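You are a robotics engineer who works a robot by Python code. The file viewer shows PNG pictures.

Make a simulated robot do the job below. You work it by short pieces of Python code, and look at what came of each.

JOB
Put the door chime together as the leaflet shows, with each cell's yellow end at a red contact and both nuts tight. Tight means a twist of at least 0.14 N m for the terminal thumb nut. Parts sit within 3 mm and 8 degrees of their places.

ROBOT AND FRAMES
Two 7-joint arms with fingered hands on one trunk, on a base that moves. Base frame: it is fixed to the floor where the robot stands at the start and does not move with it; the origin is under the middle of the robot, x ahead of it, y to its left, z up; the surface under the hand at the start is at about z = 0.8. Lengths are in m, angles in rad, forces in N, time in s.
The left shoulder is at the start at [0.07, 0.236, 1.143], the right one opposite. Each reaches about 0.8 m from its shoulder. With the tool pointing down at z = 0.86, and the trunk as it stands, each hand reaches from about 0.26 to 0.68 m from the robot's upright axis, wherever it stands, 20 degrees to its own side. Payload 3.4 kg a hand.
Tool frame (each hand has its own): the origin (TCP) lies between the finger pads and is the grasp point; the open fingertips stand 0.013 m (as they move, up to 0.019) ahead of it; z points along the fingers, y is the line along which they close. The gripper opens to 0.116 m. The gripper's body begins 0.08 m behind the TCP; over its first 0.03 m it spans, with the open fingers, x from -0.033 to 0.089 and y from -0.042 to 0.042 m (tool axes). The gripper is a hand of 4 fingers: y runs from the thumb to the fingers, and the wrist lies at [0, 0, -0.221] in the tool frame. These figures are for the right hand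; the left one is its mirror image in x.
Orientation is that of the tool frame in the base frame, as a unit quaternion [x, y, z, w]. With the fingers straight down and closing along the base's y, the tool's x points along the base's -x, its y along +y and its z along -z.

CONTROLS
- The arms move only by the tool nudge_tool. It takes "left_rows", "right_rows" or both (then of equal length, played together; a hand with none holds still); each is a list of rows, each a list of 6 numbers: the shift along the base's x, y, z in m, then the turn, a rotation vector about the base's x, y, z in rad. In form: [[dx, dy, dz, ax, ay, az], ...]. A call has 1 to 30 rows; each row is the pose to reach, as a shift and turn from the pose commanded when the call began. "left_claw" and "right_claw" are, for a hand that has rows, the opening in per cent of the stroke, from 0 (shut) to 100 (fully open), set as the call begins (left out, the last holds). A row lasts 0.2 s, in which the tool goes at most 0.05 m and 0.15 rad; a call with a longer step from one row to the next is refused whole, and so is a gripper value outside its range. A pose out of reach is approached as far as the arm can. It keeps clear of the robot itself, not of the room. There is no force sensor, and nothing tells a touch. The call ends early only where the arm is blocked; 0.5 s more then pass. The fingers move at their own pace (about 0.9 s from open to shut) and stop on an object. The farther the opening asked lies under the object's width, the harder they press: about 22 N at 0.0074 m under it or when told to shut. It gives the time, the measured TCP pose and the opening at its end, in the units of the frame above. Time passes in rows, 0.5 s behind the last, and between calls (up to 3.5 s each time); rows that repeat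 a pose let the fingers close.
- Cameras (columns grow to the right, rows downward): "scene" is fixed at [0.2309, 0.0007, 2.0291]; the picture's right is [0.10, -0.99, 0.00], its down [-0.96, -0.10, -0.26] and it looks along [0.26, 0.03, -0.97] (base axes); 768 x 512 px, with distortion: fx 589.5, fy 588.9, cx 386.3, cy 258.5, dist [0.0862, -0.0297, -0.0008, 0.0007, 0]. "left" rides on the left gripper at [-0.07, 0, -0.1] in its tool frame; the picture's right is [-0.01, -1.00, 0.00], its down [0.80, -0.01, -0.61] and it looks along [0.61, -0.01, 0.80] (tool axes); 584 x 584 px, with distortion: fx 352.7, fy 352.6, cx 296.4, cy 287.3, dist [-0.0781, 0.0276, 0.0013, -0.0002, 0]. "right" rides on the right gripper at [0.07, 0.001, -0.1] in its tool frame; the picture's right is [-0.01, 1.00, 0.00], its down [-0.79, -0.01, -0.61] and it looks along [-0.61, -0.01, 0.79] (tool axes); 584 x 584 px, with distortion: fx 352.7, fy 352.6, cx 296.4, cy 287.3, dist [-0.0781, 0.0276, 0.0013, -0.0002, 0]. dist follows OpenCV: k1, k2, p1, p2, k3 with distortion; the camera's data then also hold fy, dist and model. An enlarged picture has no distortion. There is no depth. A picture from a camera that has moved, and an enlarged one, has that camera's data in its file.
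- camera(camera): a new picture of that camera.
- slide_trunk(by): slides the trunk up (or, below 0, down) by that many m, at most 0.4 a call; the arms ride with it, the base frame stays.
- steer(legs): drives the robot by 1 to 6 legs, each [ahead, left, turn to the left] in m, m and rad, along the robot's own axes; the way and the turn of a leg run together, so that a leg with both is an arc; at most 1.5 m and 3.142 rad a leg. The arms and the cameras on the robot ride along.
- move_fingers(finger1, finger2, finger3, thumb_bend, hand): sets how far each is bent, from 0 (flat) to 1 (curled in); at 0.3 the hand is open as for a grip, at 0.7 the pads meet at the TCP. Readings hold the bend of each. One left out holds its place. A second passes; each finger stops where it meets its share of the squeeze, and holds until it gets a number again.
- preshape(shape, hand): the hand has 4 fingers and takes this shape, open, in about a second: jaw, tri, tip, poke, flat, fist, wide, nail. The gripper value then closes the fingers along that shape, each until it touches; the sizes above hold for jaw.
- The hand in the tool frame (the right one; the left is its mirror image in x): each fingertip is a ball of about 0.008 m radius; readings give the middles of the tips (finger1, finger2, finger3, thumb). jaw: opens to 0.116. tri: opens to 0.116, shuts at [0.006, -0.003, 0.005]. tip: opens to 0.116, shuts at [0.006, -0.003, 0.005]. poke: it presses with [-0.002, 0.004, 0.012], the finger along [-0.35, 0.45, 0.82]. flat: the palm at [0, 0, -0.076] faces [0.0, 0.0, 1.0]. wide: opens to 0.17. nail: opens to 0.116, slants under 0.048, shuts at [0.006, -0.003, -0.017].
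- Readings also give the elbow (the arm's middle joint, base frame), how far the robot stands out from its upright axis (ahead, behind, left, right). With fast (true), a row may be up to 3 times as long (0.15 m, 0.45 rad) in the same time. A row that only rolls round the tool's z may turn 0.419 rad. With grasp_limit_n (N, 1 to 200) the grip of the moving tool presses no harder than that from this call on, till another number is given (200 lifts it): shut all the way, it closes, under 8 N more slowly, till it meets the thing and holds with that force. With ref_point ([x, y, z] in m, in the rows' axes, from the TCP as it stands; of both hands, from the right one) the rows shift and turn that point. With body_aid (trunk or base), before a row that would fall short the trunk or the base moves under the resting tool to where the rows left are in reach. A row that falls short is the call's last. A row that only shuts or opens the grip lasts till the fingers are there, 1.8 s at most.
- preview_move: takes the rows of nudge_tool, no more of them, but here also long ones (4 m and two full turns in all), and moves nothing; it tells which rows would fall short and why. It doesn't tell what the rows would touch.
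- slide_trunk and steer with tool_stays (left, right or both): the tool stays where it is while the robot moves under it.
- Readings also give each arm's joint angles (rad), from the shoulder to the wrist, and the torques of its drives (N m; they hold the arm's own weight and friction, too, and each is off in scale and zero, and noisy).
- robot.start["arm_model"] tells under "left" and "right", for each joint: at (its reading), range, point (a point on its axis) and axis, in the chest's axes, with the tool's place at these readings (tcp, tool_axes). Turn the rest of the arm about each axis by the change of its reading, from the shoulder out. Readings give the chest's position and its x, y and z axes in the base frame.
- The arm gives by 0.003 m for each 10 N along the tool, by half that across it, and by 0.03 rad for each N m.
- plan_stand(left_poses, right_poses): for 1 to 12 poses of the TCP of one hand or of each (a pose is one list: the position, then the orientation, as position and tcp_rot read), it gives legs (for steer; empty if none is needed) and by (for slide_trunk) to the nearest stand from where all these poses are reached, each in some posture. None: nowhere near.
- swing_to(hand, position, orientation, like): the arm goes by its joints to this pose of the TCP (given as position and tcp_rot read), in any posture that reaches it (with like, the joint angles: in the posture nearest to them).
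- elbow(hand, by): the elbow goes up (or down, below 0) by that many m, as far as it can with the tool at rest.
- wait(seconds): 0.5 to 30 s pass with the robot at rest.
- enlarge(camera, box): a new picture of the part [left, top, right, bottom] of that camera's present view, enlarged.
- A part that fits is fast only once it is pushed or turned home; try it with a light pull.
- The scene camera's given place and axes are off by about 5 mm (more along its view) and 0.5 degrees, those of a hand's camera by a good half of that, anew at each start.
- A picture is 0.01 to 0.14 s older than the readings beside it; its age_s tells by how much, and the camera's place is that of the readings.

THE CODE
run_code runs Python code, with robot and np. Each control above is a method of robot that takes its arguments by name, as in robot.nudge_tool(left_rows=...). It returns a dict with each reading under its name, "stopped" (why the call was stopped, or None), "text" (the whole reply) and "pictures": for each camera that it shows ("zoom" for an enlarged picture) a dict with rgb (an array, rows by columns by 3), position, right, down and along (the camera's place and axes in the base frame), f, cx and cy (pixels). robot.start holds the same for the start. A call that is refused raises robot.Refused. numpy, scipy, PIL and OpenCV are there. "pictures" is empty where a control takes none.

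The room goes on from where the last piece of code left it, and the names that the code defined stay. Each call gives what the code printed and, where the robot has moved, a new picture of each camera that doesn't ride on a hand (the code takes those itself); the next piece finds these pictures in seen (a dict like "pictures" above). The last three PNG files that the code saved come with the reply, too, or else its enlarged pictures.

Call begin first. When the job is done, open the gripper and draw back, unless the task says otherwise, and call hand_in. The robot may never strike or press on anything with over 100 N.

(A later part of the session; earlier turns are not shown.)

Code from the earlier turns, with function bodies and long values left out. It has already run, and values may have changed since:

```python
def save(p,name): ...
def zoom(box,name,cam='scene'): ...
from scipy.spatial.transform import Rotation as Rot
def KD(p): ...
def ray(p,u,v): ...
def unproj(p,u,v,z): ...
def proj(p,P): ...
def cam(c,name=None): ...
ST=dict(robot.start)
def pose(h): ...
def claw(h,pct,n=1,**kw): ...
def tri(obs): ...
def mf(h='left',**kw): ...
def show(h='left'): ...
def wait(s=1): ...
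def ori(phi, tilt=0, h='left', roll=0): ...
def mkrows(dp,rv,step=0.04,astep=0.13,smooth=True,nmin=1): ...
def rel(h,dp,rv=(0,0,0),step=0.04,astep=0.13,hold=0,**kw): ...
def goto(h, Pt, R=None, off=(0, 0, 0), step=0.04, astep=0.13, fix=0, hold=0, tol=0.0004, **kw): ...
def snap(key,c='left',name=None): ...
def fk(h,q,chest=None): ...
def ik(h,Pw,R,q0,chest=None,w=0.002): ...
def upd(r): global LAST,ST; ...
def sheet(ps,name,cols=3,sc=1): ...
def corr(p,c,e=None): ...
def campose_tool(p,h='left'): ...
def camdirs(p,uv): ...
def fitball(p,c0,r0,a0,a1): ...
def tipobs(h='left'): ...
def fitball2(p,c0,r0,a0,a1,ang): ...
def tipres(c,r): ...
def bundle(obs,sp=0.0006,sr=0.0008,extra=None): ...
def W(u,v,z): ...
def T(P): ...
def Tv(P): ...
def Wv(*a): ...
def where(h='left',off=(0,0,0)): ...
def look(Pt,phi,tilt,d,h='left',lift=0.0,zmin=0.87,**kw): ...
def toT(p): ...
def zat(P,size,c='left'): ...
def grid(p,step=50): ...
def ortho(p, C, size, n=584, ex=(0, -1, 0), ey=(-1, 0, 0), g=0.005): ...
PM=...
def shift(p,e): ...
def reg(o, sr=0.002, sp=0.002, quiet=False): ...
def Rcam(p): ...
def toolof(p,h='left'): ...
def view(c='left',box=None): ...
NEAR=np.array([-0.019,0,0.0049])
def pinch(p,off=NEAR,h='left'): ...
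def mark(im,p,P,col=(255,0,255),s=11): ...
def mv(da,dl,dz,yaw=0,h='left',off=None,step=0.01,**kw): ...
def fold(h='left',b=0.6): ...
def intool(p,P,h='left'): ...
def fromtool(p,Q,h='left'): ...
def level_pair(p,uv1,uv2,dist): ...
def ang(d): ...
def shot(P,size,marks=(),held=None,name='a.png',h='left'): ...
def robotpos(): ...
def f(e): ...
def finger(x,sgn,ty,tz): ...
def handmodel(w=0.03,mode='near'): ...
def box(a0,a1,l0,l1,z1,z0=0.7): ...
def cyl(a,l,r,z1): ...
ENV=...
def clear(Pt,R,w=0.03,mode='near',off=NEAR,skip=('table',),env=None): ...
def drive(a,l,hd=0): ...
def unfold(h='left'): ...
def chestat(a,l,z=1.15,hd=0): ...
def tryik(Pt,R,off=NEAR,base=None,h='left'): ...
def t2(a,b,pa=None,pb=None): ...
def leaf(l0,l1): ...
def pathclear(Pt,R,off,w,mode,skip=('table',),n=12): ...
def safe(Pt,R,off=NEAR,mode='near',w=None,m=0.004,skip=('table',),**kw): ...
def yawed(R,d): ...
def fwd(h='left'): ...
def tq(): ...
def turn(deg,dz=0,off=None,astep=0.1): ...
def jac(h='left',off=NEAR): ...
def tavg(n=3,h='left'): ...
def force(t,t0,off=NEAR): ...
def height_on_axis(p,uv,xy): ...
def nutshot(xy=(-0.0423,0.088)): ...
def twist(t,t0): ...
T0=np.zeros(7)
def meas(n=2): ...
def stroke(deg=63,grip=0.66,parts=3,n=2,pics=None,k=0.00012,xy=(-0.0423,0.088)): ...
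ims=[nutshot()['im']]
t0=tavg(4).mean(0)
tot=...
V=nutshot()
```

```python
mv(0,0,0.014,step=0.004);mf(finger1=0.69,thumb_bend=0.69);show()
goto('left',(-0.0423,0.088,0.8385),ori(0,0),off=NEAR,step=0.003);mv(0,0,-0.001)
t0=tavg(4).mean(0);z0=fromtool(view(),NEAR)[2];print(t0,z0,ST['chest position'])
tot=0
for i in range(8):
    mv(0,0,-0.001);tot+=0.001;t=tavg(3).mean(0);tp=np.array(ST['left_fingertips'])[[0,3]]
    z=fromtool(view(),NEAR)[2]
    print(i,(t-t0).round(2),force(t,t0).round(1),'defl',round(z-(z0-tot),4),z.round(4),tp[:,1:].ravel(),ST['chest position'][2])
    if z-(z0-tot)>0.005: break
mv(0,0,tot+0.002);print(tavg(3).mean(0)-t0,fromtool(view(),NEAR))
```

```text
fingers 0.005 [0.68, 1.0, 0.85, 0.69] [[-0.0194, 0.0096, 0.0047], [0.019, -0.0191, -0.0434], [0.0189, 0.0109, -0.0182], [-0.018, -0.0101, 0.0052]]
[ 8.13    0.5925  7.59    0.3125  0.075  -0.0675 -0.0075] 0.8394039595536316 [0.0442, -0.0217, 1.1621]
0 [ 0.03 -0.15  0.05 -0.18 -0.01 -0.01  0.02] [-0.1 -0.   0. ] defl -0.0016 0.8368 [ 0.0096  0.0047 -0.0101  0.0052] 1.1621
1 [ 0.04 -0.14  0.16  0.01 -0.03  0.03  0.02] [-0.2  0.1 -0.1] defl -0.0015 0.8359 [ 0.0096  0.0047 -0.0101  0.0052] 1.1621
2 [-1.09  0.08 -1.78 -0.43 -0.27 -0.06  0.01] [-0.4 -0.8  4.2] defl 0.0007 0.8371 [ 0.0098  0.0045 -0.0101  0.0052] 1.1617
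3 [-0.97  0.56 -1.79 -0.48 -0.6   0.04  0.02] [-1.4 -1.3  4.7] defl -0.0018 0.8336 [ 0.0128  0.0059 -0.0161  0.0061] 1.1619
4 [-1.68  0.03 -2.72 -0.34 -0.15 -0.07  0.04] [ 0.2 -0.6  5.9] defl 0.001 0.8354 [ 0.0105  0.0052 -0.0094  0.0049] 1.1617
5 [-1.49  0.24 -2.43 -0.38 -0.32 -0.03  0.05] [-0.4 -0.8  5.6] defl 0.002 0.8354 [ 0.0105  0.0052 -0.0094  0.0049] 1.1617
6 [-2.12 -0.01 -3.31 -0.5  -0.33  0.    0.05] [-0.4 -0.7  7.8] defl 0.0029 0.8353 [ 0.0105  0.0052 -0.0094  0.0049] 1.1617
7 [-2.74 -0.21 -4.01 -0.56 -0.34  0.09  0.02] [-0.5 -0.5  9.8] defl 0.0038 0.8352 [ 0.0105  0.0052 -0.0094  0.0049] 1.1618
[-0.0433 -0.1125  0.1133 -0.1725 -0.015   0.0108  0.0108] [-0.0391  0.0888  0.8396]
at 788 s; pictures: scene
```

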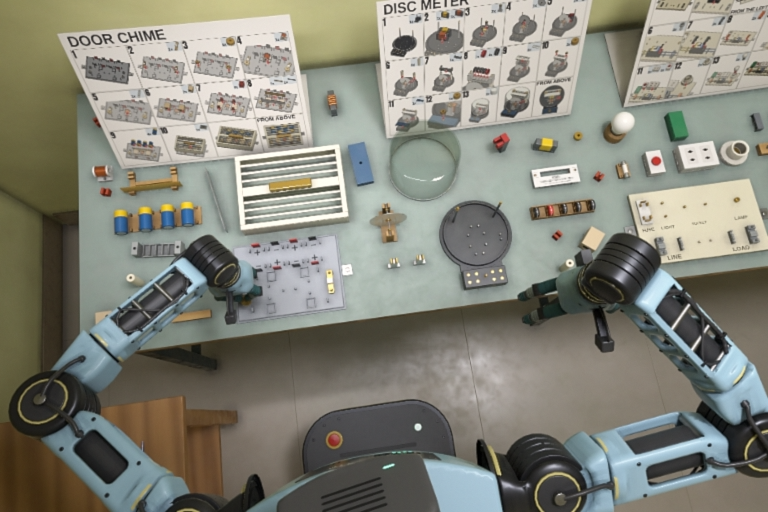

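```python
mv(0,0,0.06,step=0.02)
unfold();upd(robot.preshape(shape='tip',hand='left'));claw('left',27,4);show()
goto('left',(-0.0423,0.088,0.89),ori(100,0),off=NEAR)
goto('left',(-0.0423,0.088,0.86),ori(185,0),off=NEAR)
goto('left',(-0.0423,0.088,0.836),ori(185,0),off=NEAR,step=0.01,fix=1);wait(0.5);where(off=NEAR)
V=shot((-0.04,0.075,0.82),0.11,['studL','pinL','blf','blb'],[NEAR])
```

```text
jaw 0.1155 [0.3, 0.3, 0.3, 0.27] [[-0.0185, 0.066, 0.0049], [0.0195, 0.0655, 0.0055], [0.0191, -0.066, 0.0046], [-0.0177, -0.066, 0.0051]]
tip 0.0297 [0.6, 0.6, 0.59, 0.6] [[-0.0186, 0.0229, 0.0044], [0.0186, 0.0231, 0.0051], [0.019, -0.0228, 0.0053], [-0.0178, -0.0239, 0.0051]]
left pt [-0.0421  0.0862  0.8355] phi -175.0 tilt -0.2 roll 0.1 q [1.396, 0.991, -1.67, 1.953, 1.382, -1.377, 2.641] w 0.0297
held [[-0.0421  0.0868  0.8351]]
at 808 s; pictures: scene, a.png
```

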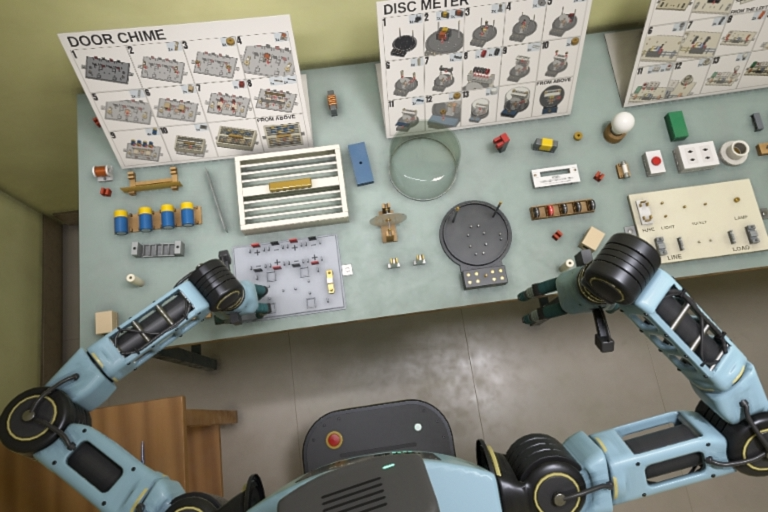

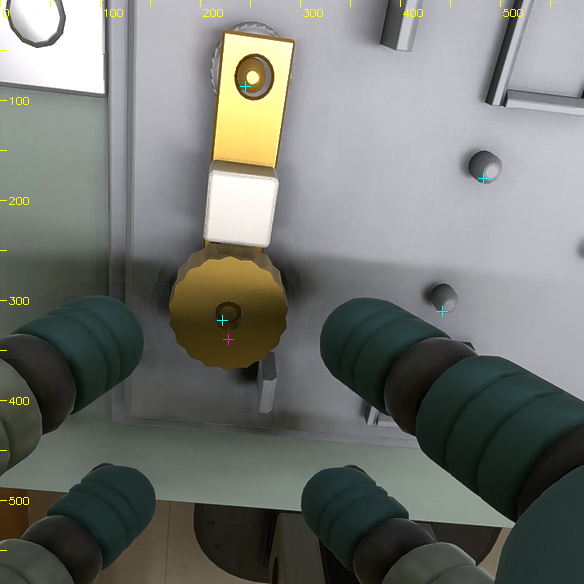

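```python
e=reg([(V,488,168,'blb'),(V,446,304,'blf'),(V,252,78,'pinL'),(V,228,313,'studL')],sr=0.002,sp=0.003)
d=np.array([-0.0423,0.088,0.826])-pinch(shift(V,e));print(d);mv(d[0],d[1],0);mv(0,0,d[2],step=0.003);wait(0.5)
ims=[shot((-0.045,0.088,0.825),0.08,[],[NEAR],None)['im']]
tf=tavg(4).mean(0)
claw('left',0,6,grasp_limit_n=200);wait(1);show()
ims.append(shot((-0.045,0.088,0.825),0.08,[],[NEAR],None)['im'])
t0=tavg(4).mean(0);z0=fromtool(view(),NEAR)[2];print(t0-tf,z0)
tot=0
for i in range(12):
    mv(0,0,-0.001);tot+=0.001;t=tavg(2).mean(0);tp=np.array(ST['left_fingertips'])[[0,3]]
    z=fromtool(view(),NEAR)[2]
    print(i,force(t,t0).round(1),'defl',round(z-(z0-tot),4),z.round(4),tp[:,1:].ravel(),ST['left_width'])
    if z<z0-0.0035: break
ims.append(shot((-0.045,0.088,0.825),0.08,[],[NEAR],None)['im'])
mv(0,0,z-(z0-tot));claw('left',27,4);mv(0,0,z0-z);print(fromtool(view(),NEAR))
sheet(ims,'a.png')
```

```text
reg [-0.0012  0.0011  0.0011 -0.0018  0.0001 -0.0013] res mm [ 0.07  0.49  0.22 -0.19 -0.25 -0.05  0.02 -0.27]
[ 0.001   0.0002 -0.0102]
held [[-0.0421  0.0872  0.8256]]
tip 0.0112 [0.65, 0.71, 0.72, 0.64] [[-0.0198, 0.016, 0.0048], [0.0184, 0.0059, 0.0045], [0.0191, -0.0042, 0.0042], [-0.0178, -0.0155, 0.0037]]
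held [[-0.0413  0.0872  0.8258]]
[ 0.9975  0.0375  1.605   0.11   -0.0625  0.06   -0.02  ] 0.8257820687289426
0 [0.3 0.5 3.1] defl 0.0004 0.8252 [ 0.016   0.0048 -0.0148  0.0034] 0.0113
1 [0.4 1.2 6.2] defl 0.0007 0.8245 [ 0.0172  0.0039 -0.0146  0.0037] 0.0114
2 [-0.  -0.2  6.4] defl 0.0016 0.8244 [ 0.0172  0.0039 -0.0146  0.0037] 0.0114
3 [1.8 1.  8.5] defl 0.0022 0.824 [ 0.0172  0.0039 -0.0146  0.0037] 0.0114
4 [1.8 1.1 8.7] defl 0.0032 0.824 [ 0.0172  0.0039 -0.0146  0.0037] 0.0114
5 [ 1.8  0.1 10.7] defl 0.0038 0.8236 [ 0.0149  0.0043 -0.0146  0.0037] 0.0114
6 [ 2.   0.  10.9] defl 0.0046 0.8234 [ 0.0149  0.0043 -0.0146  0.0037] 0.0114
7 [ 1.9  0.1 12.9] defl 0.0051 0.8229 [ 0.0149  0.0043 -0.0146  0.0037] 0.0114
8 [ 2.2  1.9 15. ] defl 0.0059 0.8227 [ 0.0161  0.0042 -0.0146  0.0037] 0.0115
9 [ 0.8  2.3 15.8] defl 0.0069 0.8227 [ 0.0161  0.0042 -0.0146  0.0037] 0.0118
10 [-0.2  2.4 15.5] defl 0.0059 0.8207 [ 0.0161  0.0042 -0.0146  0.0037] 0.0118
held [[-0.0414  0.0877  0.8207]]
[-0.0425  0.0866  0.8257]
at 837 s; pictures: scene, a.png
```

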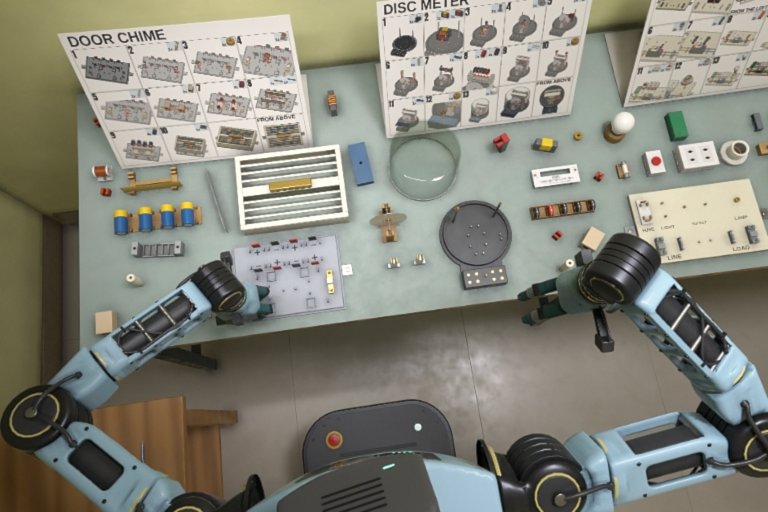

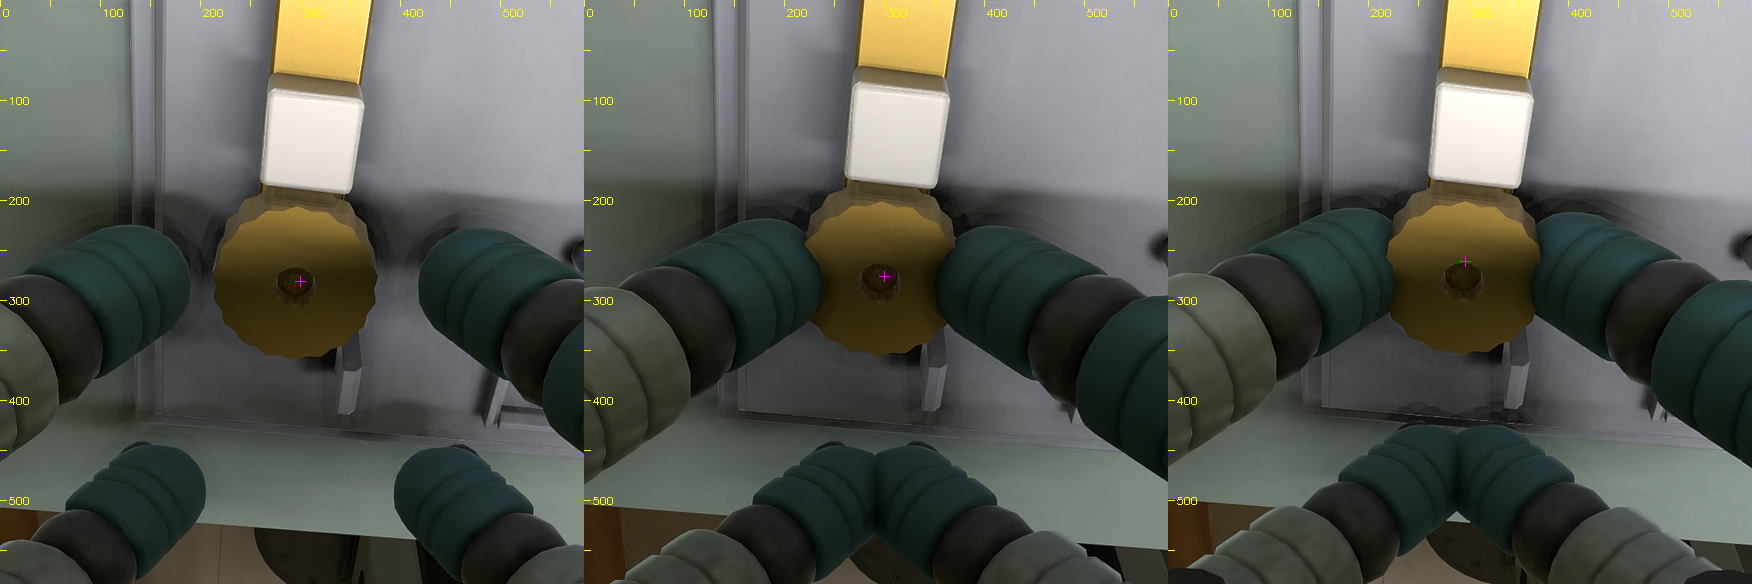

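```python
from scipy.ndimage import map_coordinates
def nutangle(xy=(-0.0423,0.088),zt=0.828,dbg=False):
    V=zat((*xy,zt),0.036);rgb=V['rgb'].astype(float)
    sat=(rgb[...,0]-rgb[...,2])/(rgb.sum(2)/3+8)
    f0=ang(fwd());c0=np.array(xy,float)
    for it in range(3):
        A=np.radians(f0+np.linspace(-88,88,177));rr=np.linspace(0.008,0.0145,131)
        P=np.stack([c0[0]+rr[None]*np.cos(A)[:,None],c0[1]+rr[None]*np.sin(A)[:,None],np.full((len(A),len(rr)),zt)],-1)
        uv=proj(V,P.reshape(-1,3));s=map_coordinates(sat,[uv[:,1],uv[:,0]],order=1).reshape(len(A),-1)
        thr=0.5*np.median(s[:,:10]);r=np.array([rr[np.argmax(x<thr)] for x in s])
        ok=(abs(np.degrees(A)-f0)<72)&(r>0.009)
        M=np.c_[np.ones(len(A)),np.cos(A),np.sin(A),np.cos(16*A),np.sin(16*A)]
        for j in range(3):
            co=np.linalg.lstsq(M[ok],r[ok],rcond=None)[0];res=r-M@co;ok&=abs(res)<max(3*np.std(res[ok]),1e-4)
        if it<2: c0=c0+co[1:3]
    th=np.degrees(np.arctan2(co[4],co[3]))/16%22.5
    if dbg: print('r',co[0].round(4),'amp',np.hypot(*co[3:]).round(5),'res',np.std(res[ok]).round(5),ok.sum(),c0)
    return round(float(th),1)
print(nutangle(dbg=True));turn(10,0,NEAR);print(nutangle(dbg=True));turn(8,0,NEAR);print(nutangle(dbg=True));where(off=NEAR)
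T0=np.zeros(7);T0[4:]=tavg(4).mean(0)[4:]
mv(0,0,-0.001)
claw('left',0,6);wait(0.5);print(nutangle())
for i in range(8):
    turn(-5,0,NEAR);x=twist(tq(),T0);q=ST['left_joint angles'][6];x2=meas(3);print(x.round(3),x2.round(3),q,ST['left_joint angles'][6],nutangle())
claw('left',27,4);print(nutangle(dbg=True));turn(40,0,NEAR);print(nutangle(dbg=True))
save({'rgb':nutshot()['im']},'a.png')
```

```text
r 0.0109 amp 8e-05 res 0.00015 143 [-0.042   0.0874]
4.3
r 0.0111 amp 6e-05 res 0.00016 143 [-0.0423  0.0878]
3.1
r 0.0109 amp 8e-05 res 0.00015 143 [-0.0422  0.0885]
1.6
left pt [-0.0428  0.087   0.8269] phi -157.0 tilt -0.1 roll 0.2 q [1.358, 0.96, -1.662, 1.925, 1.358, -1.368, 2.96] w 0.0315
3.4
[-1.043  0.805  0.022] [-0.749  0.046  0.011] 2.869 2.866 3.1
[ 0.796  1.072 -0.064] [ 0.771  1.25  -0.051] 2.784 2.784 2.9
[-0.243  1.181 -0.1  ] [-0.04   0.484 -0.063] 2.691 2.693 2.2
[-0.238  1.452 -0.125] [-0.116  1.445 -0.118] 2.604 2.602 2.9
[-0.501  1.975 -0.185] [-0.739  1.954 -0.151] 2.506 2.506 2.0
[ 0.972  2.462 -0.186] [ 1.052  2.411 -0.179] 2.414 2.412 20.6
[ 0.284  0.535 -0.229] [ 0.336  0.086 -0.194] 2.328 2.328 17.0
[ 0.368  0.382 -0.246] [ 0.314  0.11  -0.215] 2.238 2.238 12.9
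r 0.0111 amp 5e-05 res 0.00015 143 [-0.0419  0.0867]
12.4
r 0.011 amp 6e-05 res 0.00015 143 [-0.0417  0.0876]
7.9
at 863 s; pictures: scene, a.png
```

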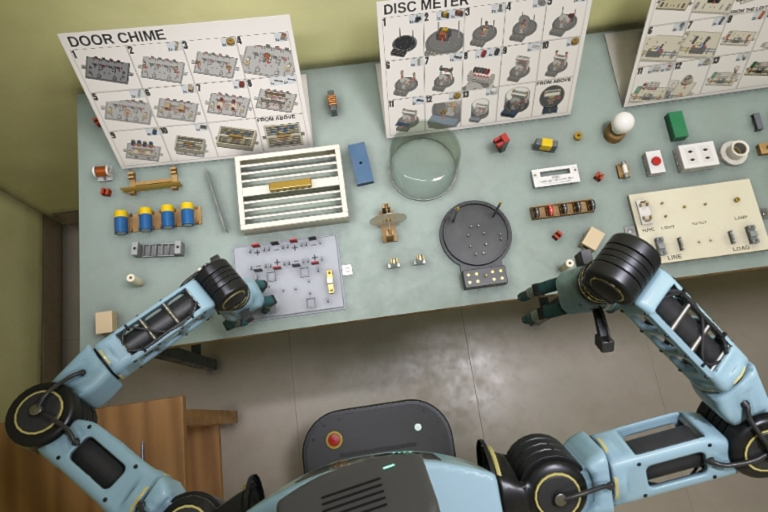

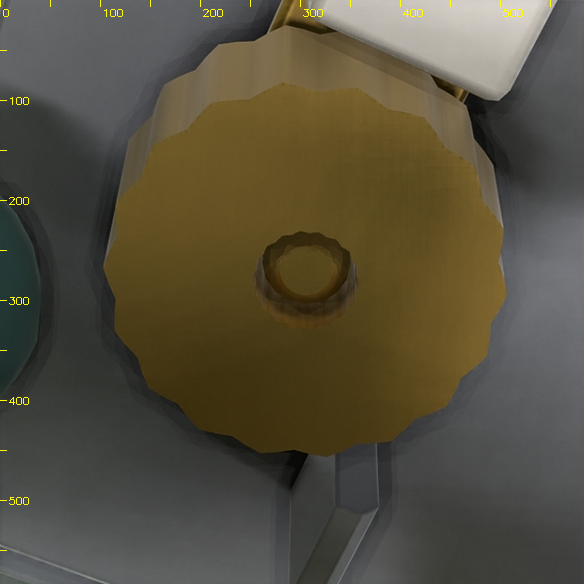

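```python
mv(0,0,0.08,step=0.02)
goto('left',(-0.08,0.0,1.0),ori(180,0),off=NEAR)
goto('right',(-0.17,-0.48,1.1),ori(-70,15,'right'));where('right');A=view('right')
goto('right',(-0.17,-0.48,1.1),ori(-110,15,'right'));where('right');B=view('right')
goto('right',(-0.17,-0.50,1.1),ori(0,10,'right'));where('right')
for p in (A,B):
    im=grid(p);mark(im,p,[(a,l,0.0) for a in(-0.76,-0.27) for l in(-0.6,-0.8,-1.0)]);p['im']=im
sheet([A['im'],B['im']],'a.png',2)
```

```text
right pt [-0.1706 -0.4795  1.099 ] phi -70.2 tilt 15.0 roll -0.2 q [2.691, 1.468, -2.138, 2.354, 1.801, -2.018, 0.499] w 0.1157
right pt [-0.1695 -0.4802  1.1006] phi -110.0 tilt 14.9 roll -0.2 q [2.73, 1.325, -2.278, 2.215, 1.918, -2.014, 1.159] w 0.1157
NOTE: right hand out of reach, approached as far as the arm can row 8 (row 8: joint 1, 6 at its end (1 is at the shoulder); short by 0.002 m and 0.07 rad)
right pt [-0.1675 -0.4878  1.1016] phi -54.6 tilt 12.6 roll -1.0 q [2.822, 1.539, -2.241, 2.339, 1.784, -2.019, 0.169] w 0.1157
at 873 s; pictures: scene, a.png
```

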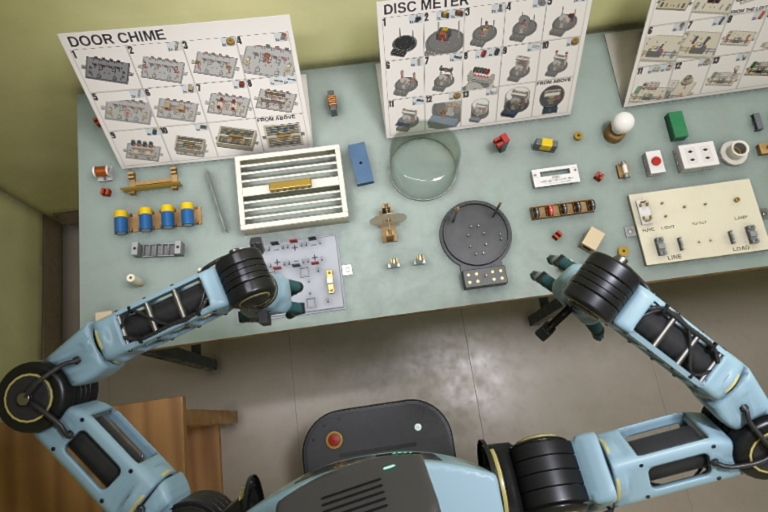

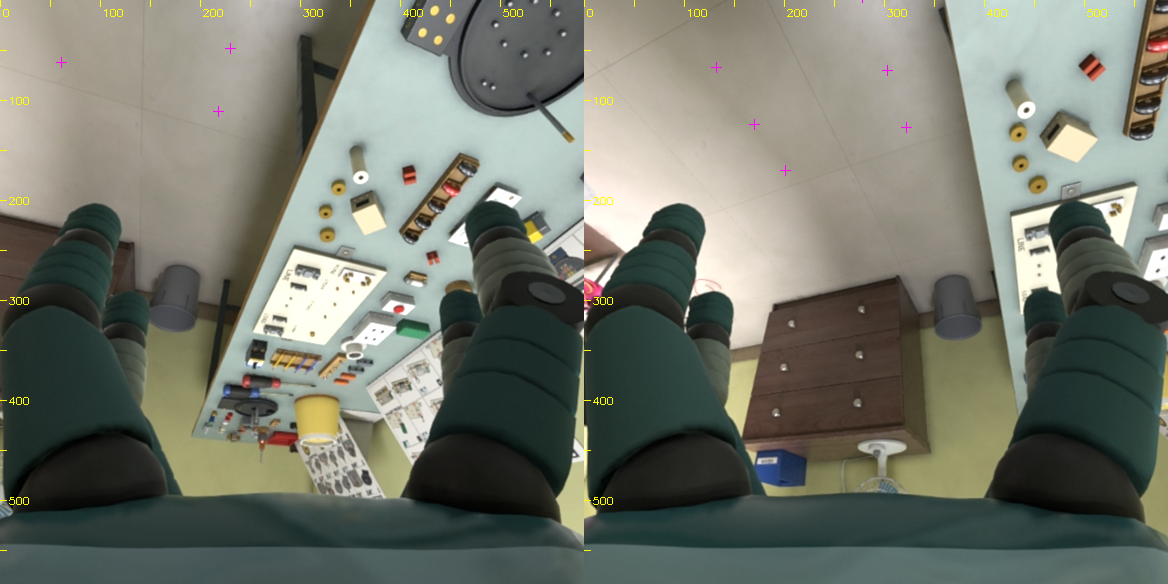

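```python
print(unproj(A,305,36,0.02),unproj(B,899-584,279,0.0),unproj(A,318,396,0.8))
goto('right',(-0.15,-0.50,1.07),ori(-30,0,'right'));where('right')
drive(-0.48,-0.80);where()
claw('left',100,4)
look((0.0,-0.66,0.81),180,-15,0.25);wait(0.5);where()
A0=view();A1=zat((-0.03,-0.69,0.81),0.16);A2=zat((0.01,-0.62,0.81),0.13)
sheet([grid(A0),grid(A1),grid(A2)],'a.png')
```

```text
[-0.0735 -0.6925  0.02  ] [-0.5567 -1.7902  0.    ] [ 0.1894 -1.3237  0.8   ]
right pt [-0.1513 -0.4993  1.0676] phi -30.1 tilt -0.1 roll -0.2 q [2.709, 1.592, -2.272, 2.175, 1.81, -1.939, -0.408] w 0.1157
robot at [-0.4926 -0.1356] heading 0.4 chest z 1.1684 [0.489, 0.263, 0.478, 0.575]
robot at [-0.489  -0.8066] heading -0.5 chest z 1.1687 [0.489, 0.263, 0.479, 0.574]
left pt [-0.0907 -0.6832  1.0048] phi 179.2 tilt -0.2 roll -0.4 q [1.641, 0.812, -1.45, 2.086, 1.691, -1.688, 2.855] w 0.0326
left pt [ 0.052  -0.6584  0.9297] phi 179.8 tilt -14.8 roll 0.1 q [1.524, 0.747, -1.58, 1.752, 1.306, -1.4, 2.609] w 0.1158
at 882 s; pictures: scene, a.png
```

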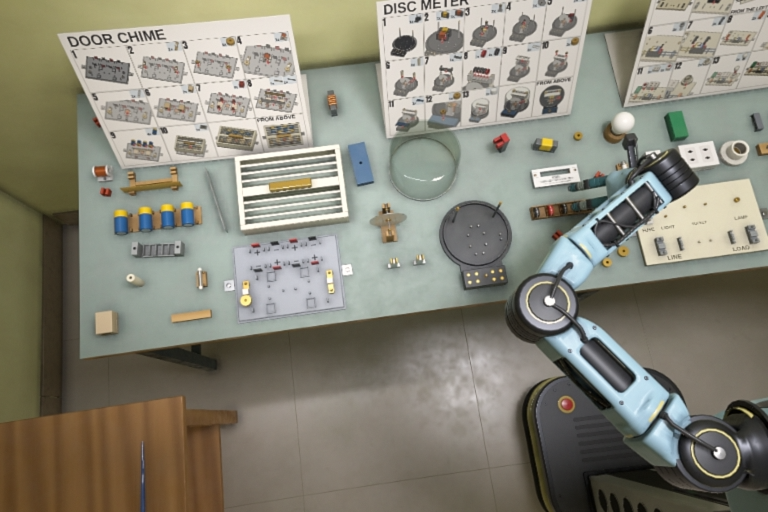

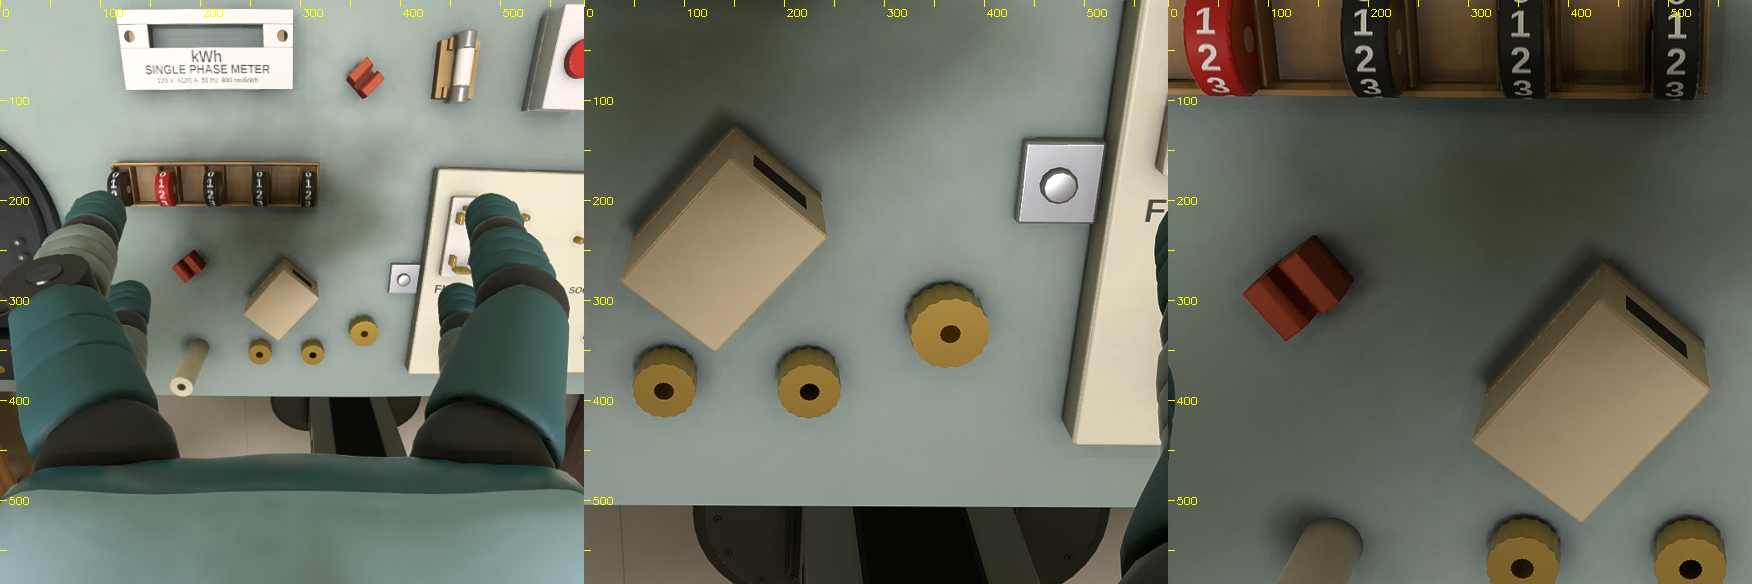

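```python
NB2=unproj(A1,950-584,333,0.81);print('nutB',NB2,np.linalg.norm(unproj(A1,910-584,333,0.81)-unproj(A1,990-584,333,0.81)))
nd=unproj(A1,664-584,391,0.81);ne=unproj(A1,809.5-584,391,0.81);print(nd,ne,np.linalg.norm(unproj(A1,778-584,391,0.81)-unproj(A1,841-584,391,0.81)))
BX=np.array([unproj(A2,u-1168,v,0.8295) for u,v in[(1601,299),(1710,391),(1581,521),(1472,440)]]);print('box2',BX,BX.mean(0),ang(BX[0]+BX[1]-BX[2]-BX[3]))
print('board',unproj(A1,1063-584,418,0.8),unproj(A1,1075-584,443,0.812),unproj(A0,437,170,0.812),'tab',unproj(A1,1017-584,221,0.802),unproj(A1,1023-584,143,0.802))
print('spacer',unproj(A0,198,347,0.8),[height_on_axis(A0,(181,387),unproj(A0,198,347,0.8)[:2])])
print('wheels',unproj(A0,112,163,0.81),unproj(A0,319,205,0.81),'red4',unproj(A0,189,266,0.808),'red3',unproj(A0,365,77,0.808),'fuse',unproj(A0,434,100,0.81),unproj(A0,480,35,0.81),'name',unproj(A0,293,89,0.81),unproj(A0,293,10,0.81),'switch',unproj(A0,523,110,0.8),'edge',unproj(A1,300,506,0.8))
def obox(c,hd,hl,hw,z1):
    Rb=Rot.from_euler('z',np.radians(hd));b=box(-hl,hl,-hw,hw,z1)
    return lambda P:b(Rb.inv().apply(P-[c[0],c[1],0]))
sp=unproj(A0,198,347,0.8)
ENV.update(nd=cyl(*nd[:2],0.0095,0.811),ne=cyl(*ne[:2],0.0095,0.811),box2=obox(BX.mean(0),ang(BX[0]+BX[1]-BX[2]-BX[3]),0.0225,0.0165,0.83),board=box(-0.085,0.07,-1.0,-0.755,0.815),fusehold=box(-0.005,0.05,-0.80,-0.765,0.835),tab=box(-0.018,0.008,-0.76,-0.735,0.805),spacer2=cyl(*sp[:2],0.01,0.865),wheels=box(0.042,0.075,-0.69,-0.54,0.828),meter=cyl(0.04,-0.42,0.085,0.83),rod1=cyl(0.09,-0.47,0.008,0.92),rod2=cyl(0.09,-0.38,0.008,0.92),nameplate=box(0.118,0.17,-0.665,-0.555,0.812),fuse=box(0.112,0.155,-0.78,-0.75,0.82),switch=box(0.11,0.17,-0.85,-0.80,0.835),bulb=cyl(0.23,-0.78,0.035,0.93))
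for phi in(150,160,170,180,190,200): print(phi,clear((*NB2[:2],0.808),ori(phi,0),0.032,'all')[:3])
```

```text
nutB [-0.0436 -0.7129  0.81  ] 0.02279175955997019
[-0.0634 -0.631   0.81  ] [-0.0632 -0.6734  0.81  ] 0.018394622623276322
box2 [[ 0.0157 -0.6516  0.8295]
 [-0.0053 -0.6751  0.8295]
 [-0.0378 -0.6468  0.8295]
 [-0.0174 -0.6231  0.8295]] [-0.0112 -0.6492  0.8295] -40.85178265390083
board [-0.0791 -0.7526  0.8   ] [-0.0796 -0.7527  0.812 ] [ 0.0793 -0.7507  0.812 ] tab [-0.0123 -0.7305  0.802 ] [ 0.0107 -0.7297  0.802 ]
spacer [-0.0628 -0.5792  0.8   ] [array([-0.0632, -0.58  ,  0.8513])]
wheels [ 0.0823 -0.5384  0.81  ] [ 0.055  -0.6744  0.81  ] red4 [ 0.0105 -0.5819  0.808 ] red3 [ 0.1329 -0.7002  0.808 ] fuse [ 0.121  -0.7437  0.81  ] [ 0.1569 -0.7666  0.81  ] name [ 0.1252 -0.6565  0.81  ] [ 0.1666 -0.6563  0.81  ] switch [ 0.1184 -0.8079  0.8   ] edge [-0.113  -0.6992  0.8   ]
150 [(-0.0107, 'ne'), (0.0075, 'box2'), (0.0086, 'board')]
160 [(-0.008, 'ne'), (0.0066, 'board'), (0.0092, 'box2')]
170 [(-0.0019, 'ne'), (0.0053, 'board'), (0.0119, 'box2')]
180 [(0.0049, 'board'), (0.0055, 'ne'), (0.0155, 'box2')]
190 [(-0.0003, 'board'), (0.003, 'ne'), (0.0141, 'tab')]
200 [(-0.0047, 'board'), (0.0011, 'ne'), (0.0102, 'tab')]
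at 882 s; pictures: none, as the robot has not moved
```

```python
ENV['board']=box(-0.08,0.08,-1.0,-0.7515,0.814)
claw('left',26,4);show()
print(safe((*NB2[:2],0.88),ori(180,0),NEAR,'all',step=0.03))
print(safe((*NB2[:2],0.828),ori(180,0),NEAR,'all',step=0.01,fix=1));wait(0.5)
V=shot((NB2[0]-0.008,NB2[1],0.815),0.11,[NB2],[NEAR])
```

```text
tip 0.0295 [0.6, 0.6, 0.6, 0.6] [[-0.0189, 0.0232, 0.0051], [0.0189, 0.0236, 0.0052], [0.0186, -0.0218, 0.0042], [-0.0194, -0.0238, 0.0048]]
[(0.0525, 'box2'), (0.059, 'fusehold')]
[(0.0138, 'board'), (0.0154, 'ne')]
held [[-0.0451 -0.7139  0.8278]]
at 889 s; pictures: scene, a.png
```

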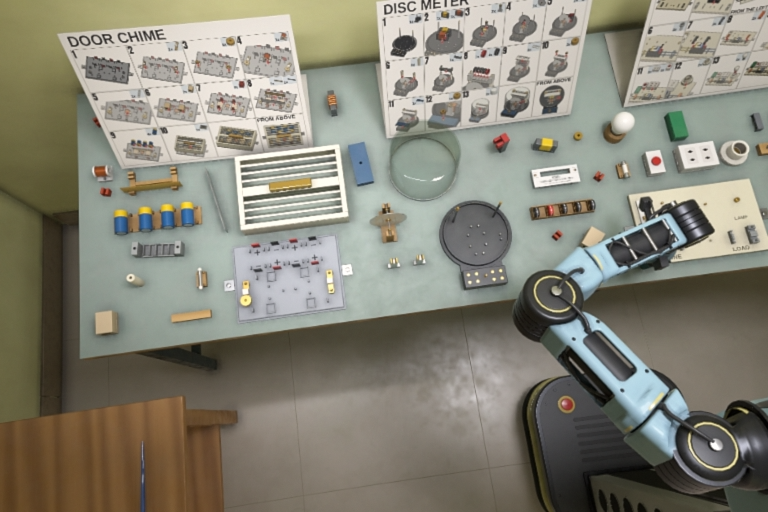

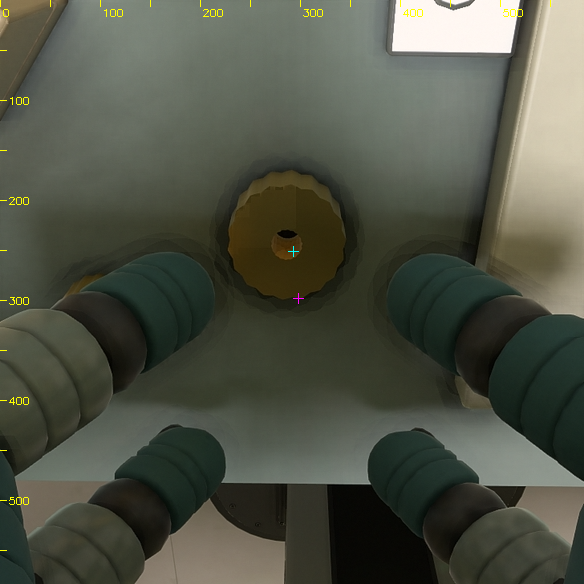

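```python
N=unproj(V,287,245,0.81);print(N)
d=np.r_[N[:2],0.8125]-pinch(V);mv(*d,step=0.005);t0=tavg(2).mean(0)
for i in range(6):
    z=pinch(view())[2];t=tavg(2).mean(0);F=force(t,t0);print(z.round(4),F.round(1))
    if F[2]>1.5 or z<0.8078: break
    mv(0,0,-0.001)
V1=shot((*N[:2],0.81),0.08,[],[NEAR],None)
claw('left',14,5);wait(0.5);show()
V2=shot((*N[:2],0.81),0.08,[],[NEAR],None)
mv(0,0,0.02,step=0.004);wait(0.5);show()
V3=shot(pinch(view()),0.08,[],[NEAR],None)
sheet([V1['im'],V2['im'],V3['im']],'a.png')
```

```text
[-0.0425 -0.7116  0.81  ]
0.8092 [ 0.2  0.1 -0.2]
0.8092 [0.1 0.1 0. ]
0.809 [-0.4 -0.3  3. ]
held [[-0.0422 -0.7127  0.8087]]
tip 0.0177 [0.64, 0.69, 0.7, 0.64] [[-0.0195, 0.0161, 0.0053], [0.0188, 0.0105, 0.0017], [0.0182, -0.0084, 0.002], [-0.0192, -0.0166, 0.004]]
held [[-0.0432 -0.7104  0.809 ]]
tip 0.0168 [0.64, 0.66, 0.67, 0.64] [[-0.0195, 0.0169, 0.0044], [0.0189, 0.0138, 0.0033], [0.019, -0.013, 0.0027], [-0.019, -0.0165, 0.0047]]
held [[-0.0424 -0.7119  0.8268]]
at 900 s; pictures: scene, a.png
```

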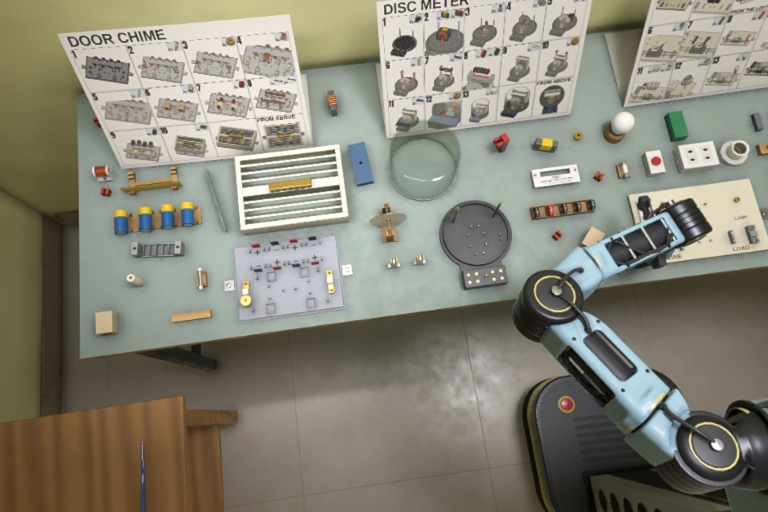

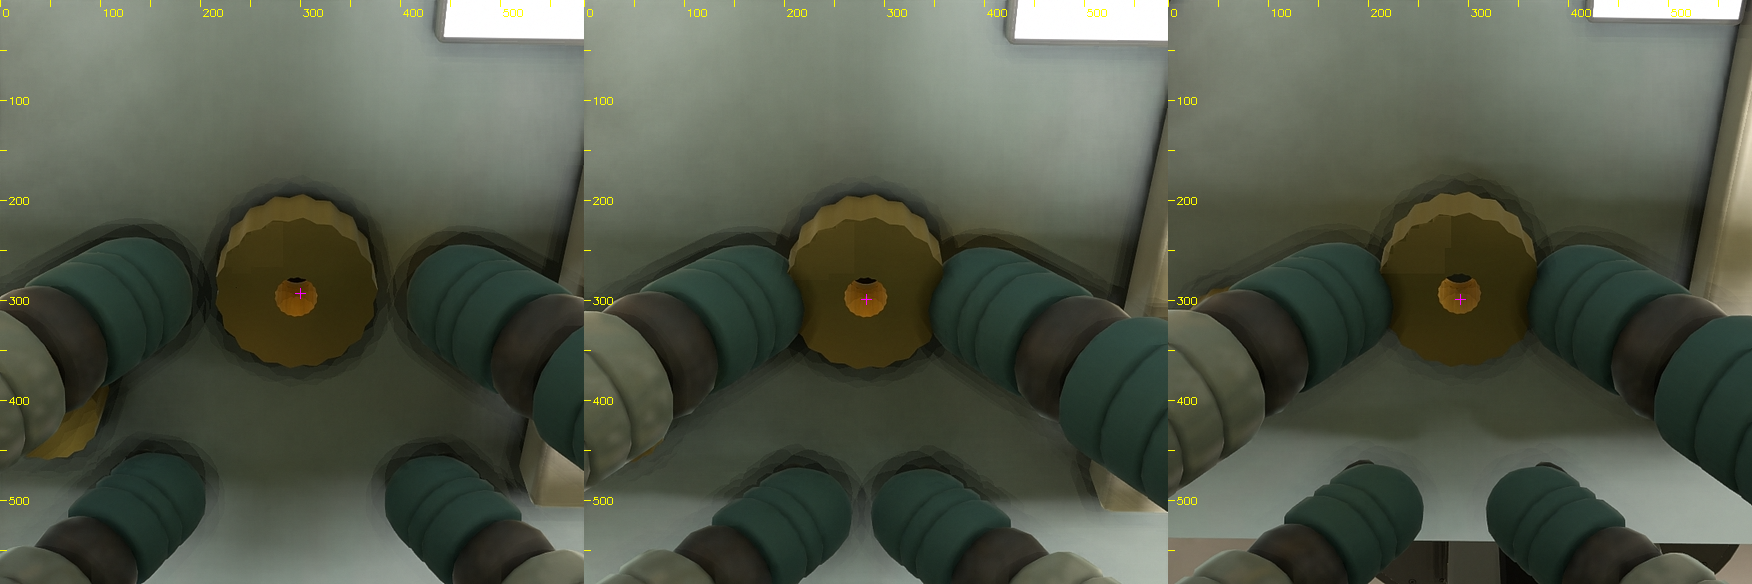

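```python
zp=pinch(V3)[2];top=unproj(V3,1459-1168,294,zp+0.001)
print(np.linalg.norm(unproj(V3,291,214,zp+0.001)-unproj(V3,291,366,zp+0.001)))
NT=intool(V3,top);NB=intool(V3,top-[0,0,0.01]);print(NT,NB)
mv(0,0,0.12,step=0.015)
drive(-0.49,-0.31);show()
goto('left',(-0.0423,-0.088,0.89),ori(180,0),off=NB,step=0.02)
goto('left',(-0.0423,-0.088,0.831),ori(180,0),off=NB,step=0.01,fix=1);wait(0.5);where(off=NB)
V=shot((-0.03,-0.075,0.82),0.11,['studR','pinR','brf','brb'],[NT,NB])
```

```text
0.022831308964256985
[-0.0202  0.0002  0.0039] [-0.0202  0.0002  0.0139]
robot at [-0.489  -0.8065] heading -0.5 chest z 1.1664 [0.52, 0.263, 0.445, 0.575]
robot at [-0.4884 -0.297 ] heading -0.5 chest z 1.1661 [0.52, 0.263, 0.445, 0.575]
tip 0.0168 [0.64, 0.67, 0.68, 0.64] [[-0.0195, 0.0169, 0.0044], [0.0197, 0.0146, 0.0027], [0.0185, -0.0116, 0.0036], [-0.0189, -0.0157, 0.0038]]
left pt [-0.0424 -0.0888  0.8326] phi 179.7 tilt 0.1 roll 0.1 q [1.354, 1.002, -1.63, 1.99, 1.363, -1.4, 2.585] w 0.0172
held [[-0.0426 -0.0879  0.8423]
 [-0.0426 -0.0879  0.8323]]
at 912 s; pictures: scene, a.png
```

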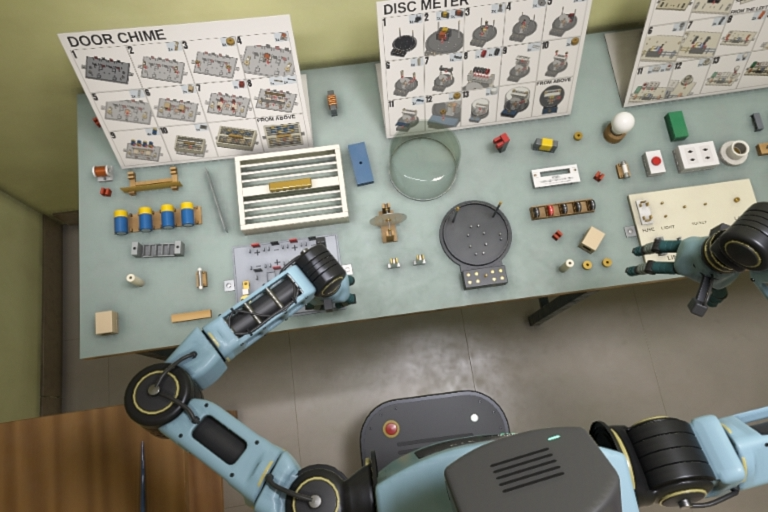

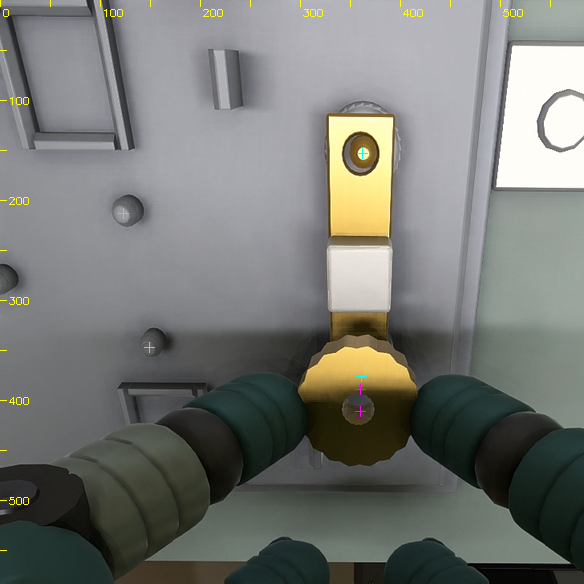

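```python
e=reg([(V,122.5,214,'brb'),(V,149,347,'brf'),(V,363.5,153.5,'pinR')],sr=0.001,sp=0.001)
top=unproj(V,358.5,409.5,fromtool(V,NT)[2]);NT=intool(V,top);NB=intool(V,top-[0,0,0.01])
B=fromtool(shift(V,e),NB);d=np.array(PM['studR'])-B;print(B,d)
mv(d[0],d[1],d[2]+0.0015,step=0.002);t0=tavg(3).mean(0)
for i in range(12):
    mv(0,0,-0.001);t=tavg(2).mean(0);F=force(t,t0);print(i,fromtool(view(),NB),F.round(1))
    if F[2]>3.0: break
V=shot((-0.03,-0.075,0.82),0.11,['studR','pinR','brf','brb'],[NT,NB],None)
sheet([V['im'],nutshot((-0.0423,-0.088))['im']],'a.png',2)
```

```text
reg [-0.      0.0002 -0.0006 -0.0001  0.0001  0.0002] res mm [ 0.08 -0.08  0.03  0.12 -0.09 -0.03]
[-0.0424 -0.0874  0.8317] [ 0.0001 -0.0006 -0.0052]
0 [-0.0416 -0.0896  0.8274] [0.1 0.2 0.2]
1 [-0.0424 -0.0896  0.8268] [ 0.1  0.1 -0.1]
2 [-0.0412 -0.09    0.8263] [0.1 0.4 1. ]
3 [-0.0424 -0.0904  0.8261] [0.4 0.3 0.5]
4 [-0.0411 -0.0895  0.8247] [0.1 0.2 0.1]
5 [-0.0418 -0.0897  0.8237] [0.1 0.1 0.1]
6 [-0.0418 -0.0887  0.8212] [-0.6  0.5 -0.3]
7 [-0.0408 -0.089   0.8207] [-1.2  0.6  0.5]
8 [-0.0411 -0.089   0.8205] [-0.5  0.6  0.4]
9 [-0.0412 -0.0889  0.8194] [0.  1.  1.5]
10 [-0.0412 -0.0889  0.8194] [-0.   1.   1.5]
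11 [-0.0411 -0.0889  0.8179] [0.6 1.5 1.7]
held [[-0.0411 -0.0889  0.8279]
 [-0.0411 -0.0889  0.8179]]
at 935 s; pictures: scene, a.png
```

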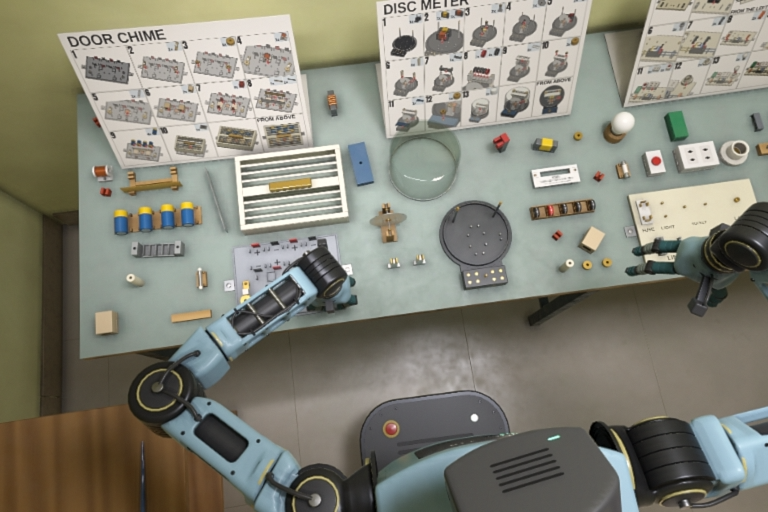

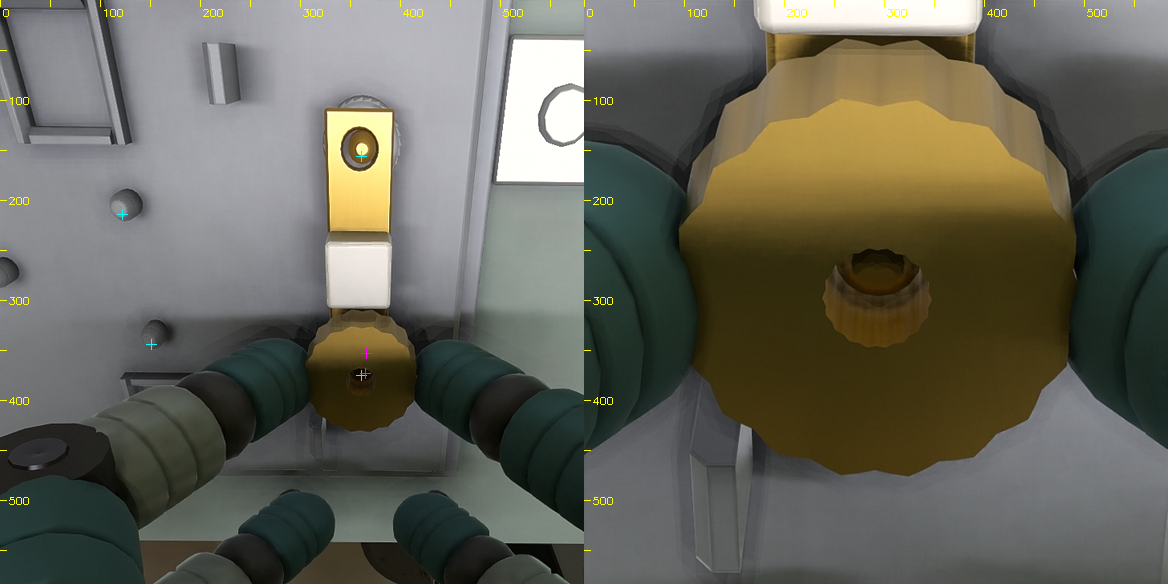

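```python
XY=(-0.0423,-0.088)
claw('left',0,5);mv(0,0,-0.001);print(force(tavg(2).mean(0),t0).round(1))
turn(-32,0,NEAR);print(force(tavg(2).mean(0),t0).round(1),fromtool(view(),NEAR))
mv(0,0,0.0015);claw('left',26,4)
goto('left',(*XY,0.828),ori(201,0),off=NEAR,step=0.003,fix=1);wait(0.5);where(off=NEAR)
T0=np.zeros(7);T0[4:]=tavg(4).mean(0)[4:]
def cstroke(deg=54,press=0.0,n=1,pct=0):
    claw('left',pct,4)
    if press: mv(0,0,-press)
    turn(-deg,0,NEAR,astep=0.14);x=meas(n)
    print('twist %.3f'%-x[2],'F',x[:2].round(1),'w',ST['left_width'],end=' | ')
    if press: mv(0,0,press)
    claw('left',26,4);turn(deg,0,NEAR,astep=0.14);return -x[2]
ims=[nutshot(XY)['im']]
for i in range(6):
    cstroke(press=0.0015)
    if i%3==2: ims.append(nutshot(XY)['im'])
sheet(ims,'a.png');where(off=NEAR)
```

```text
[0.5 1.4 1.1]
[1.  1.5 1.5] [-0.0428 -0.0886  0.826 ]
left pt [-0.0434 -0.0879  0.8282] phi -159.2 tilt 0.0 roll -0.1 q [1.286, 0.972, -1.599, 1.962, 1.319, -1.388, 2.958] w 0.0292
twist 0.020 F [ 3.7 -3.5] w 0.0123 | twist 0.035 F [-0.7  0.9] w 0.0128 | twist 0.069 F [ 4.4 -1.6] w 0.0127 | twist 0.076 F [3.2 2.9] w 0.0117 | twist 0.069 F [0.2 1.2] w 0.0127 | twist 0.051 F [-0.3  1. ] w 0.011 | left pt [-0.0423 -0.0887  0.8291] phi -159.2 tilt -0.0 roll 0.1 q [1.34, 0.969, -1.648, 1.962, 1.344, -1.377, 2.965] w 0.032
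at 999 s; pictures: scene, a.png
```

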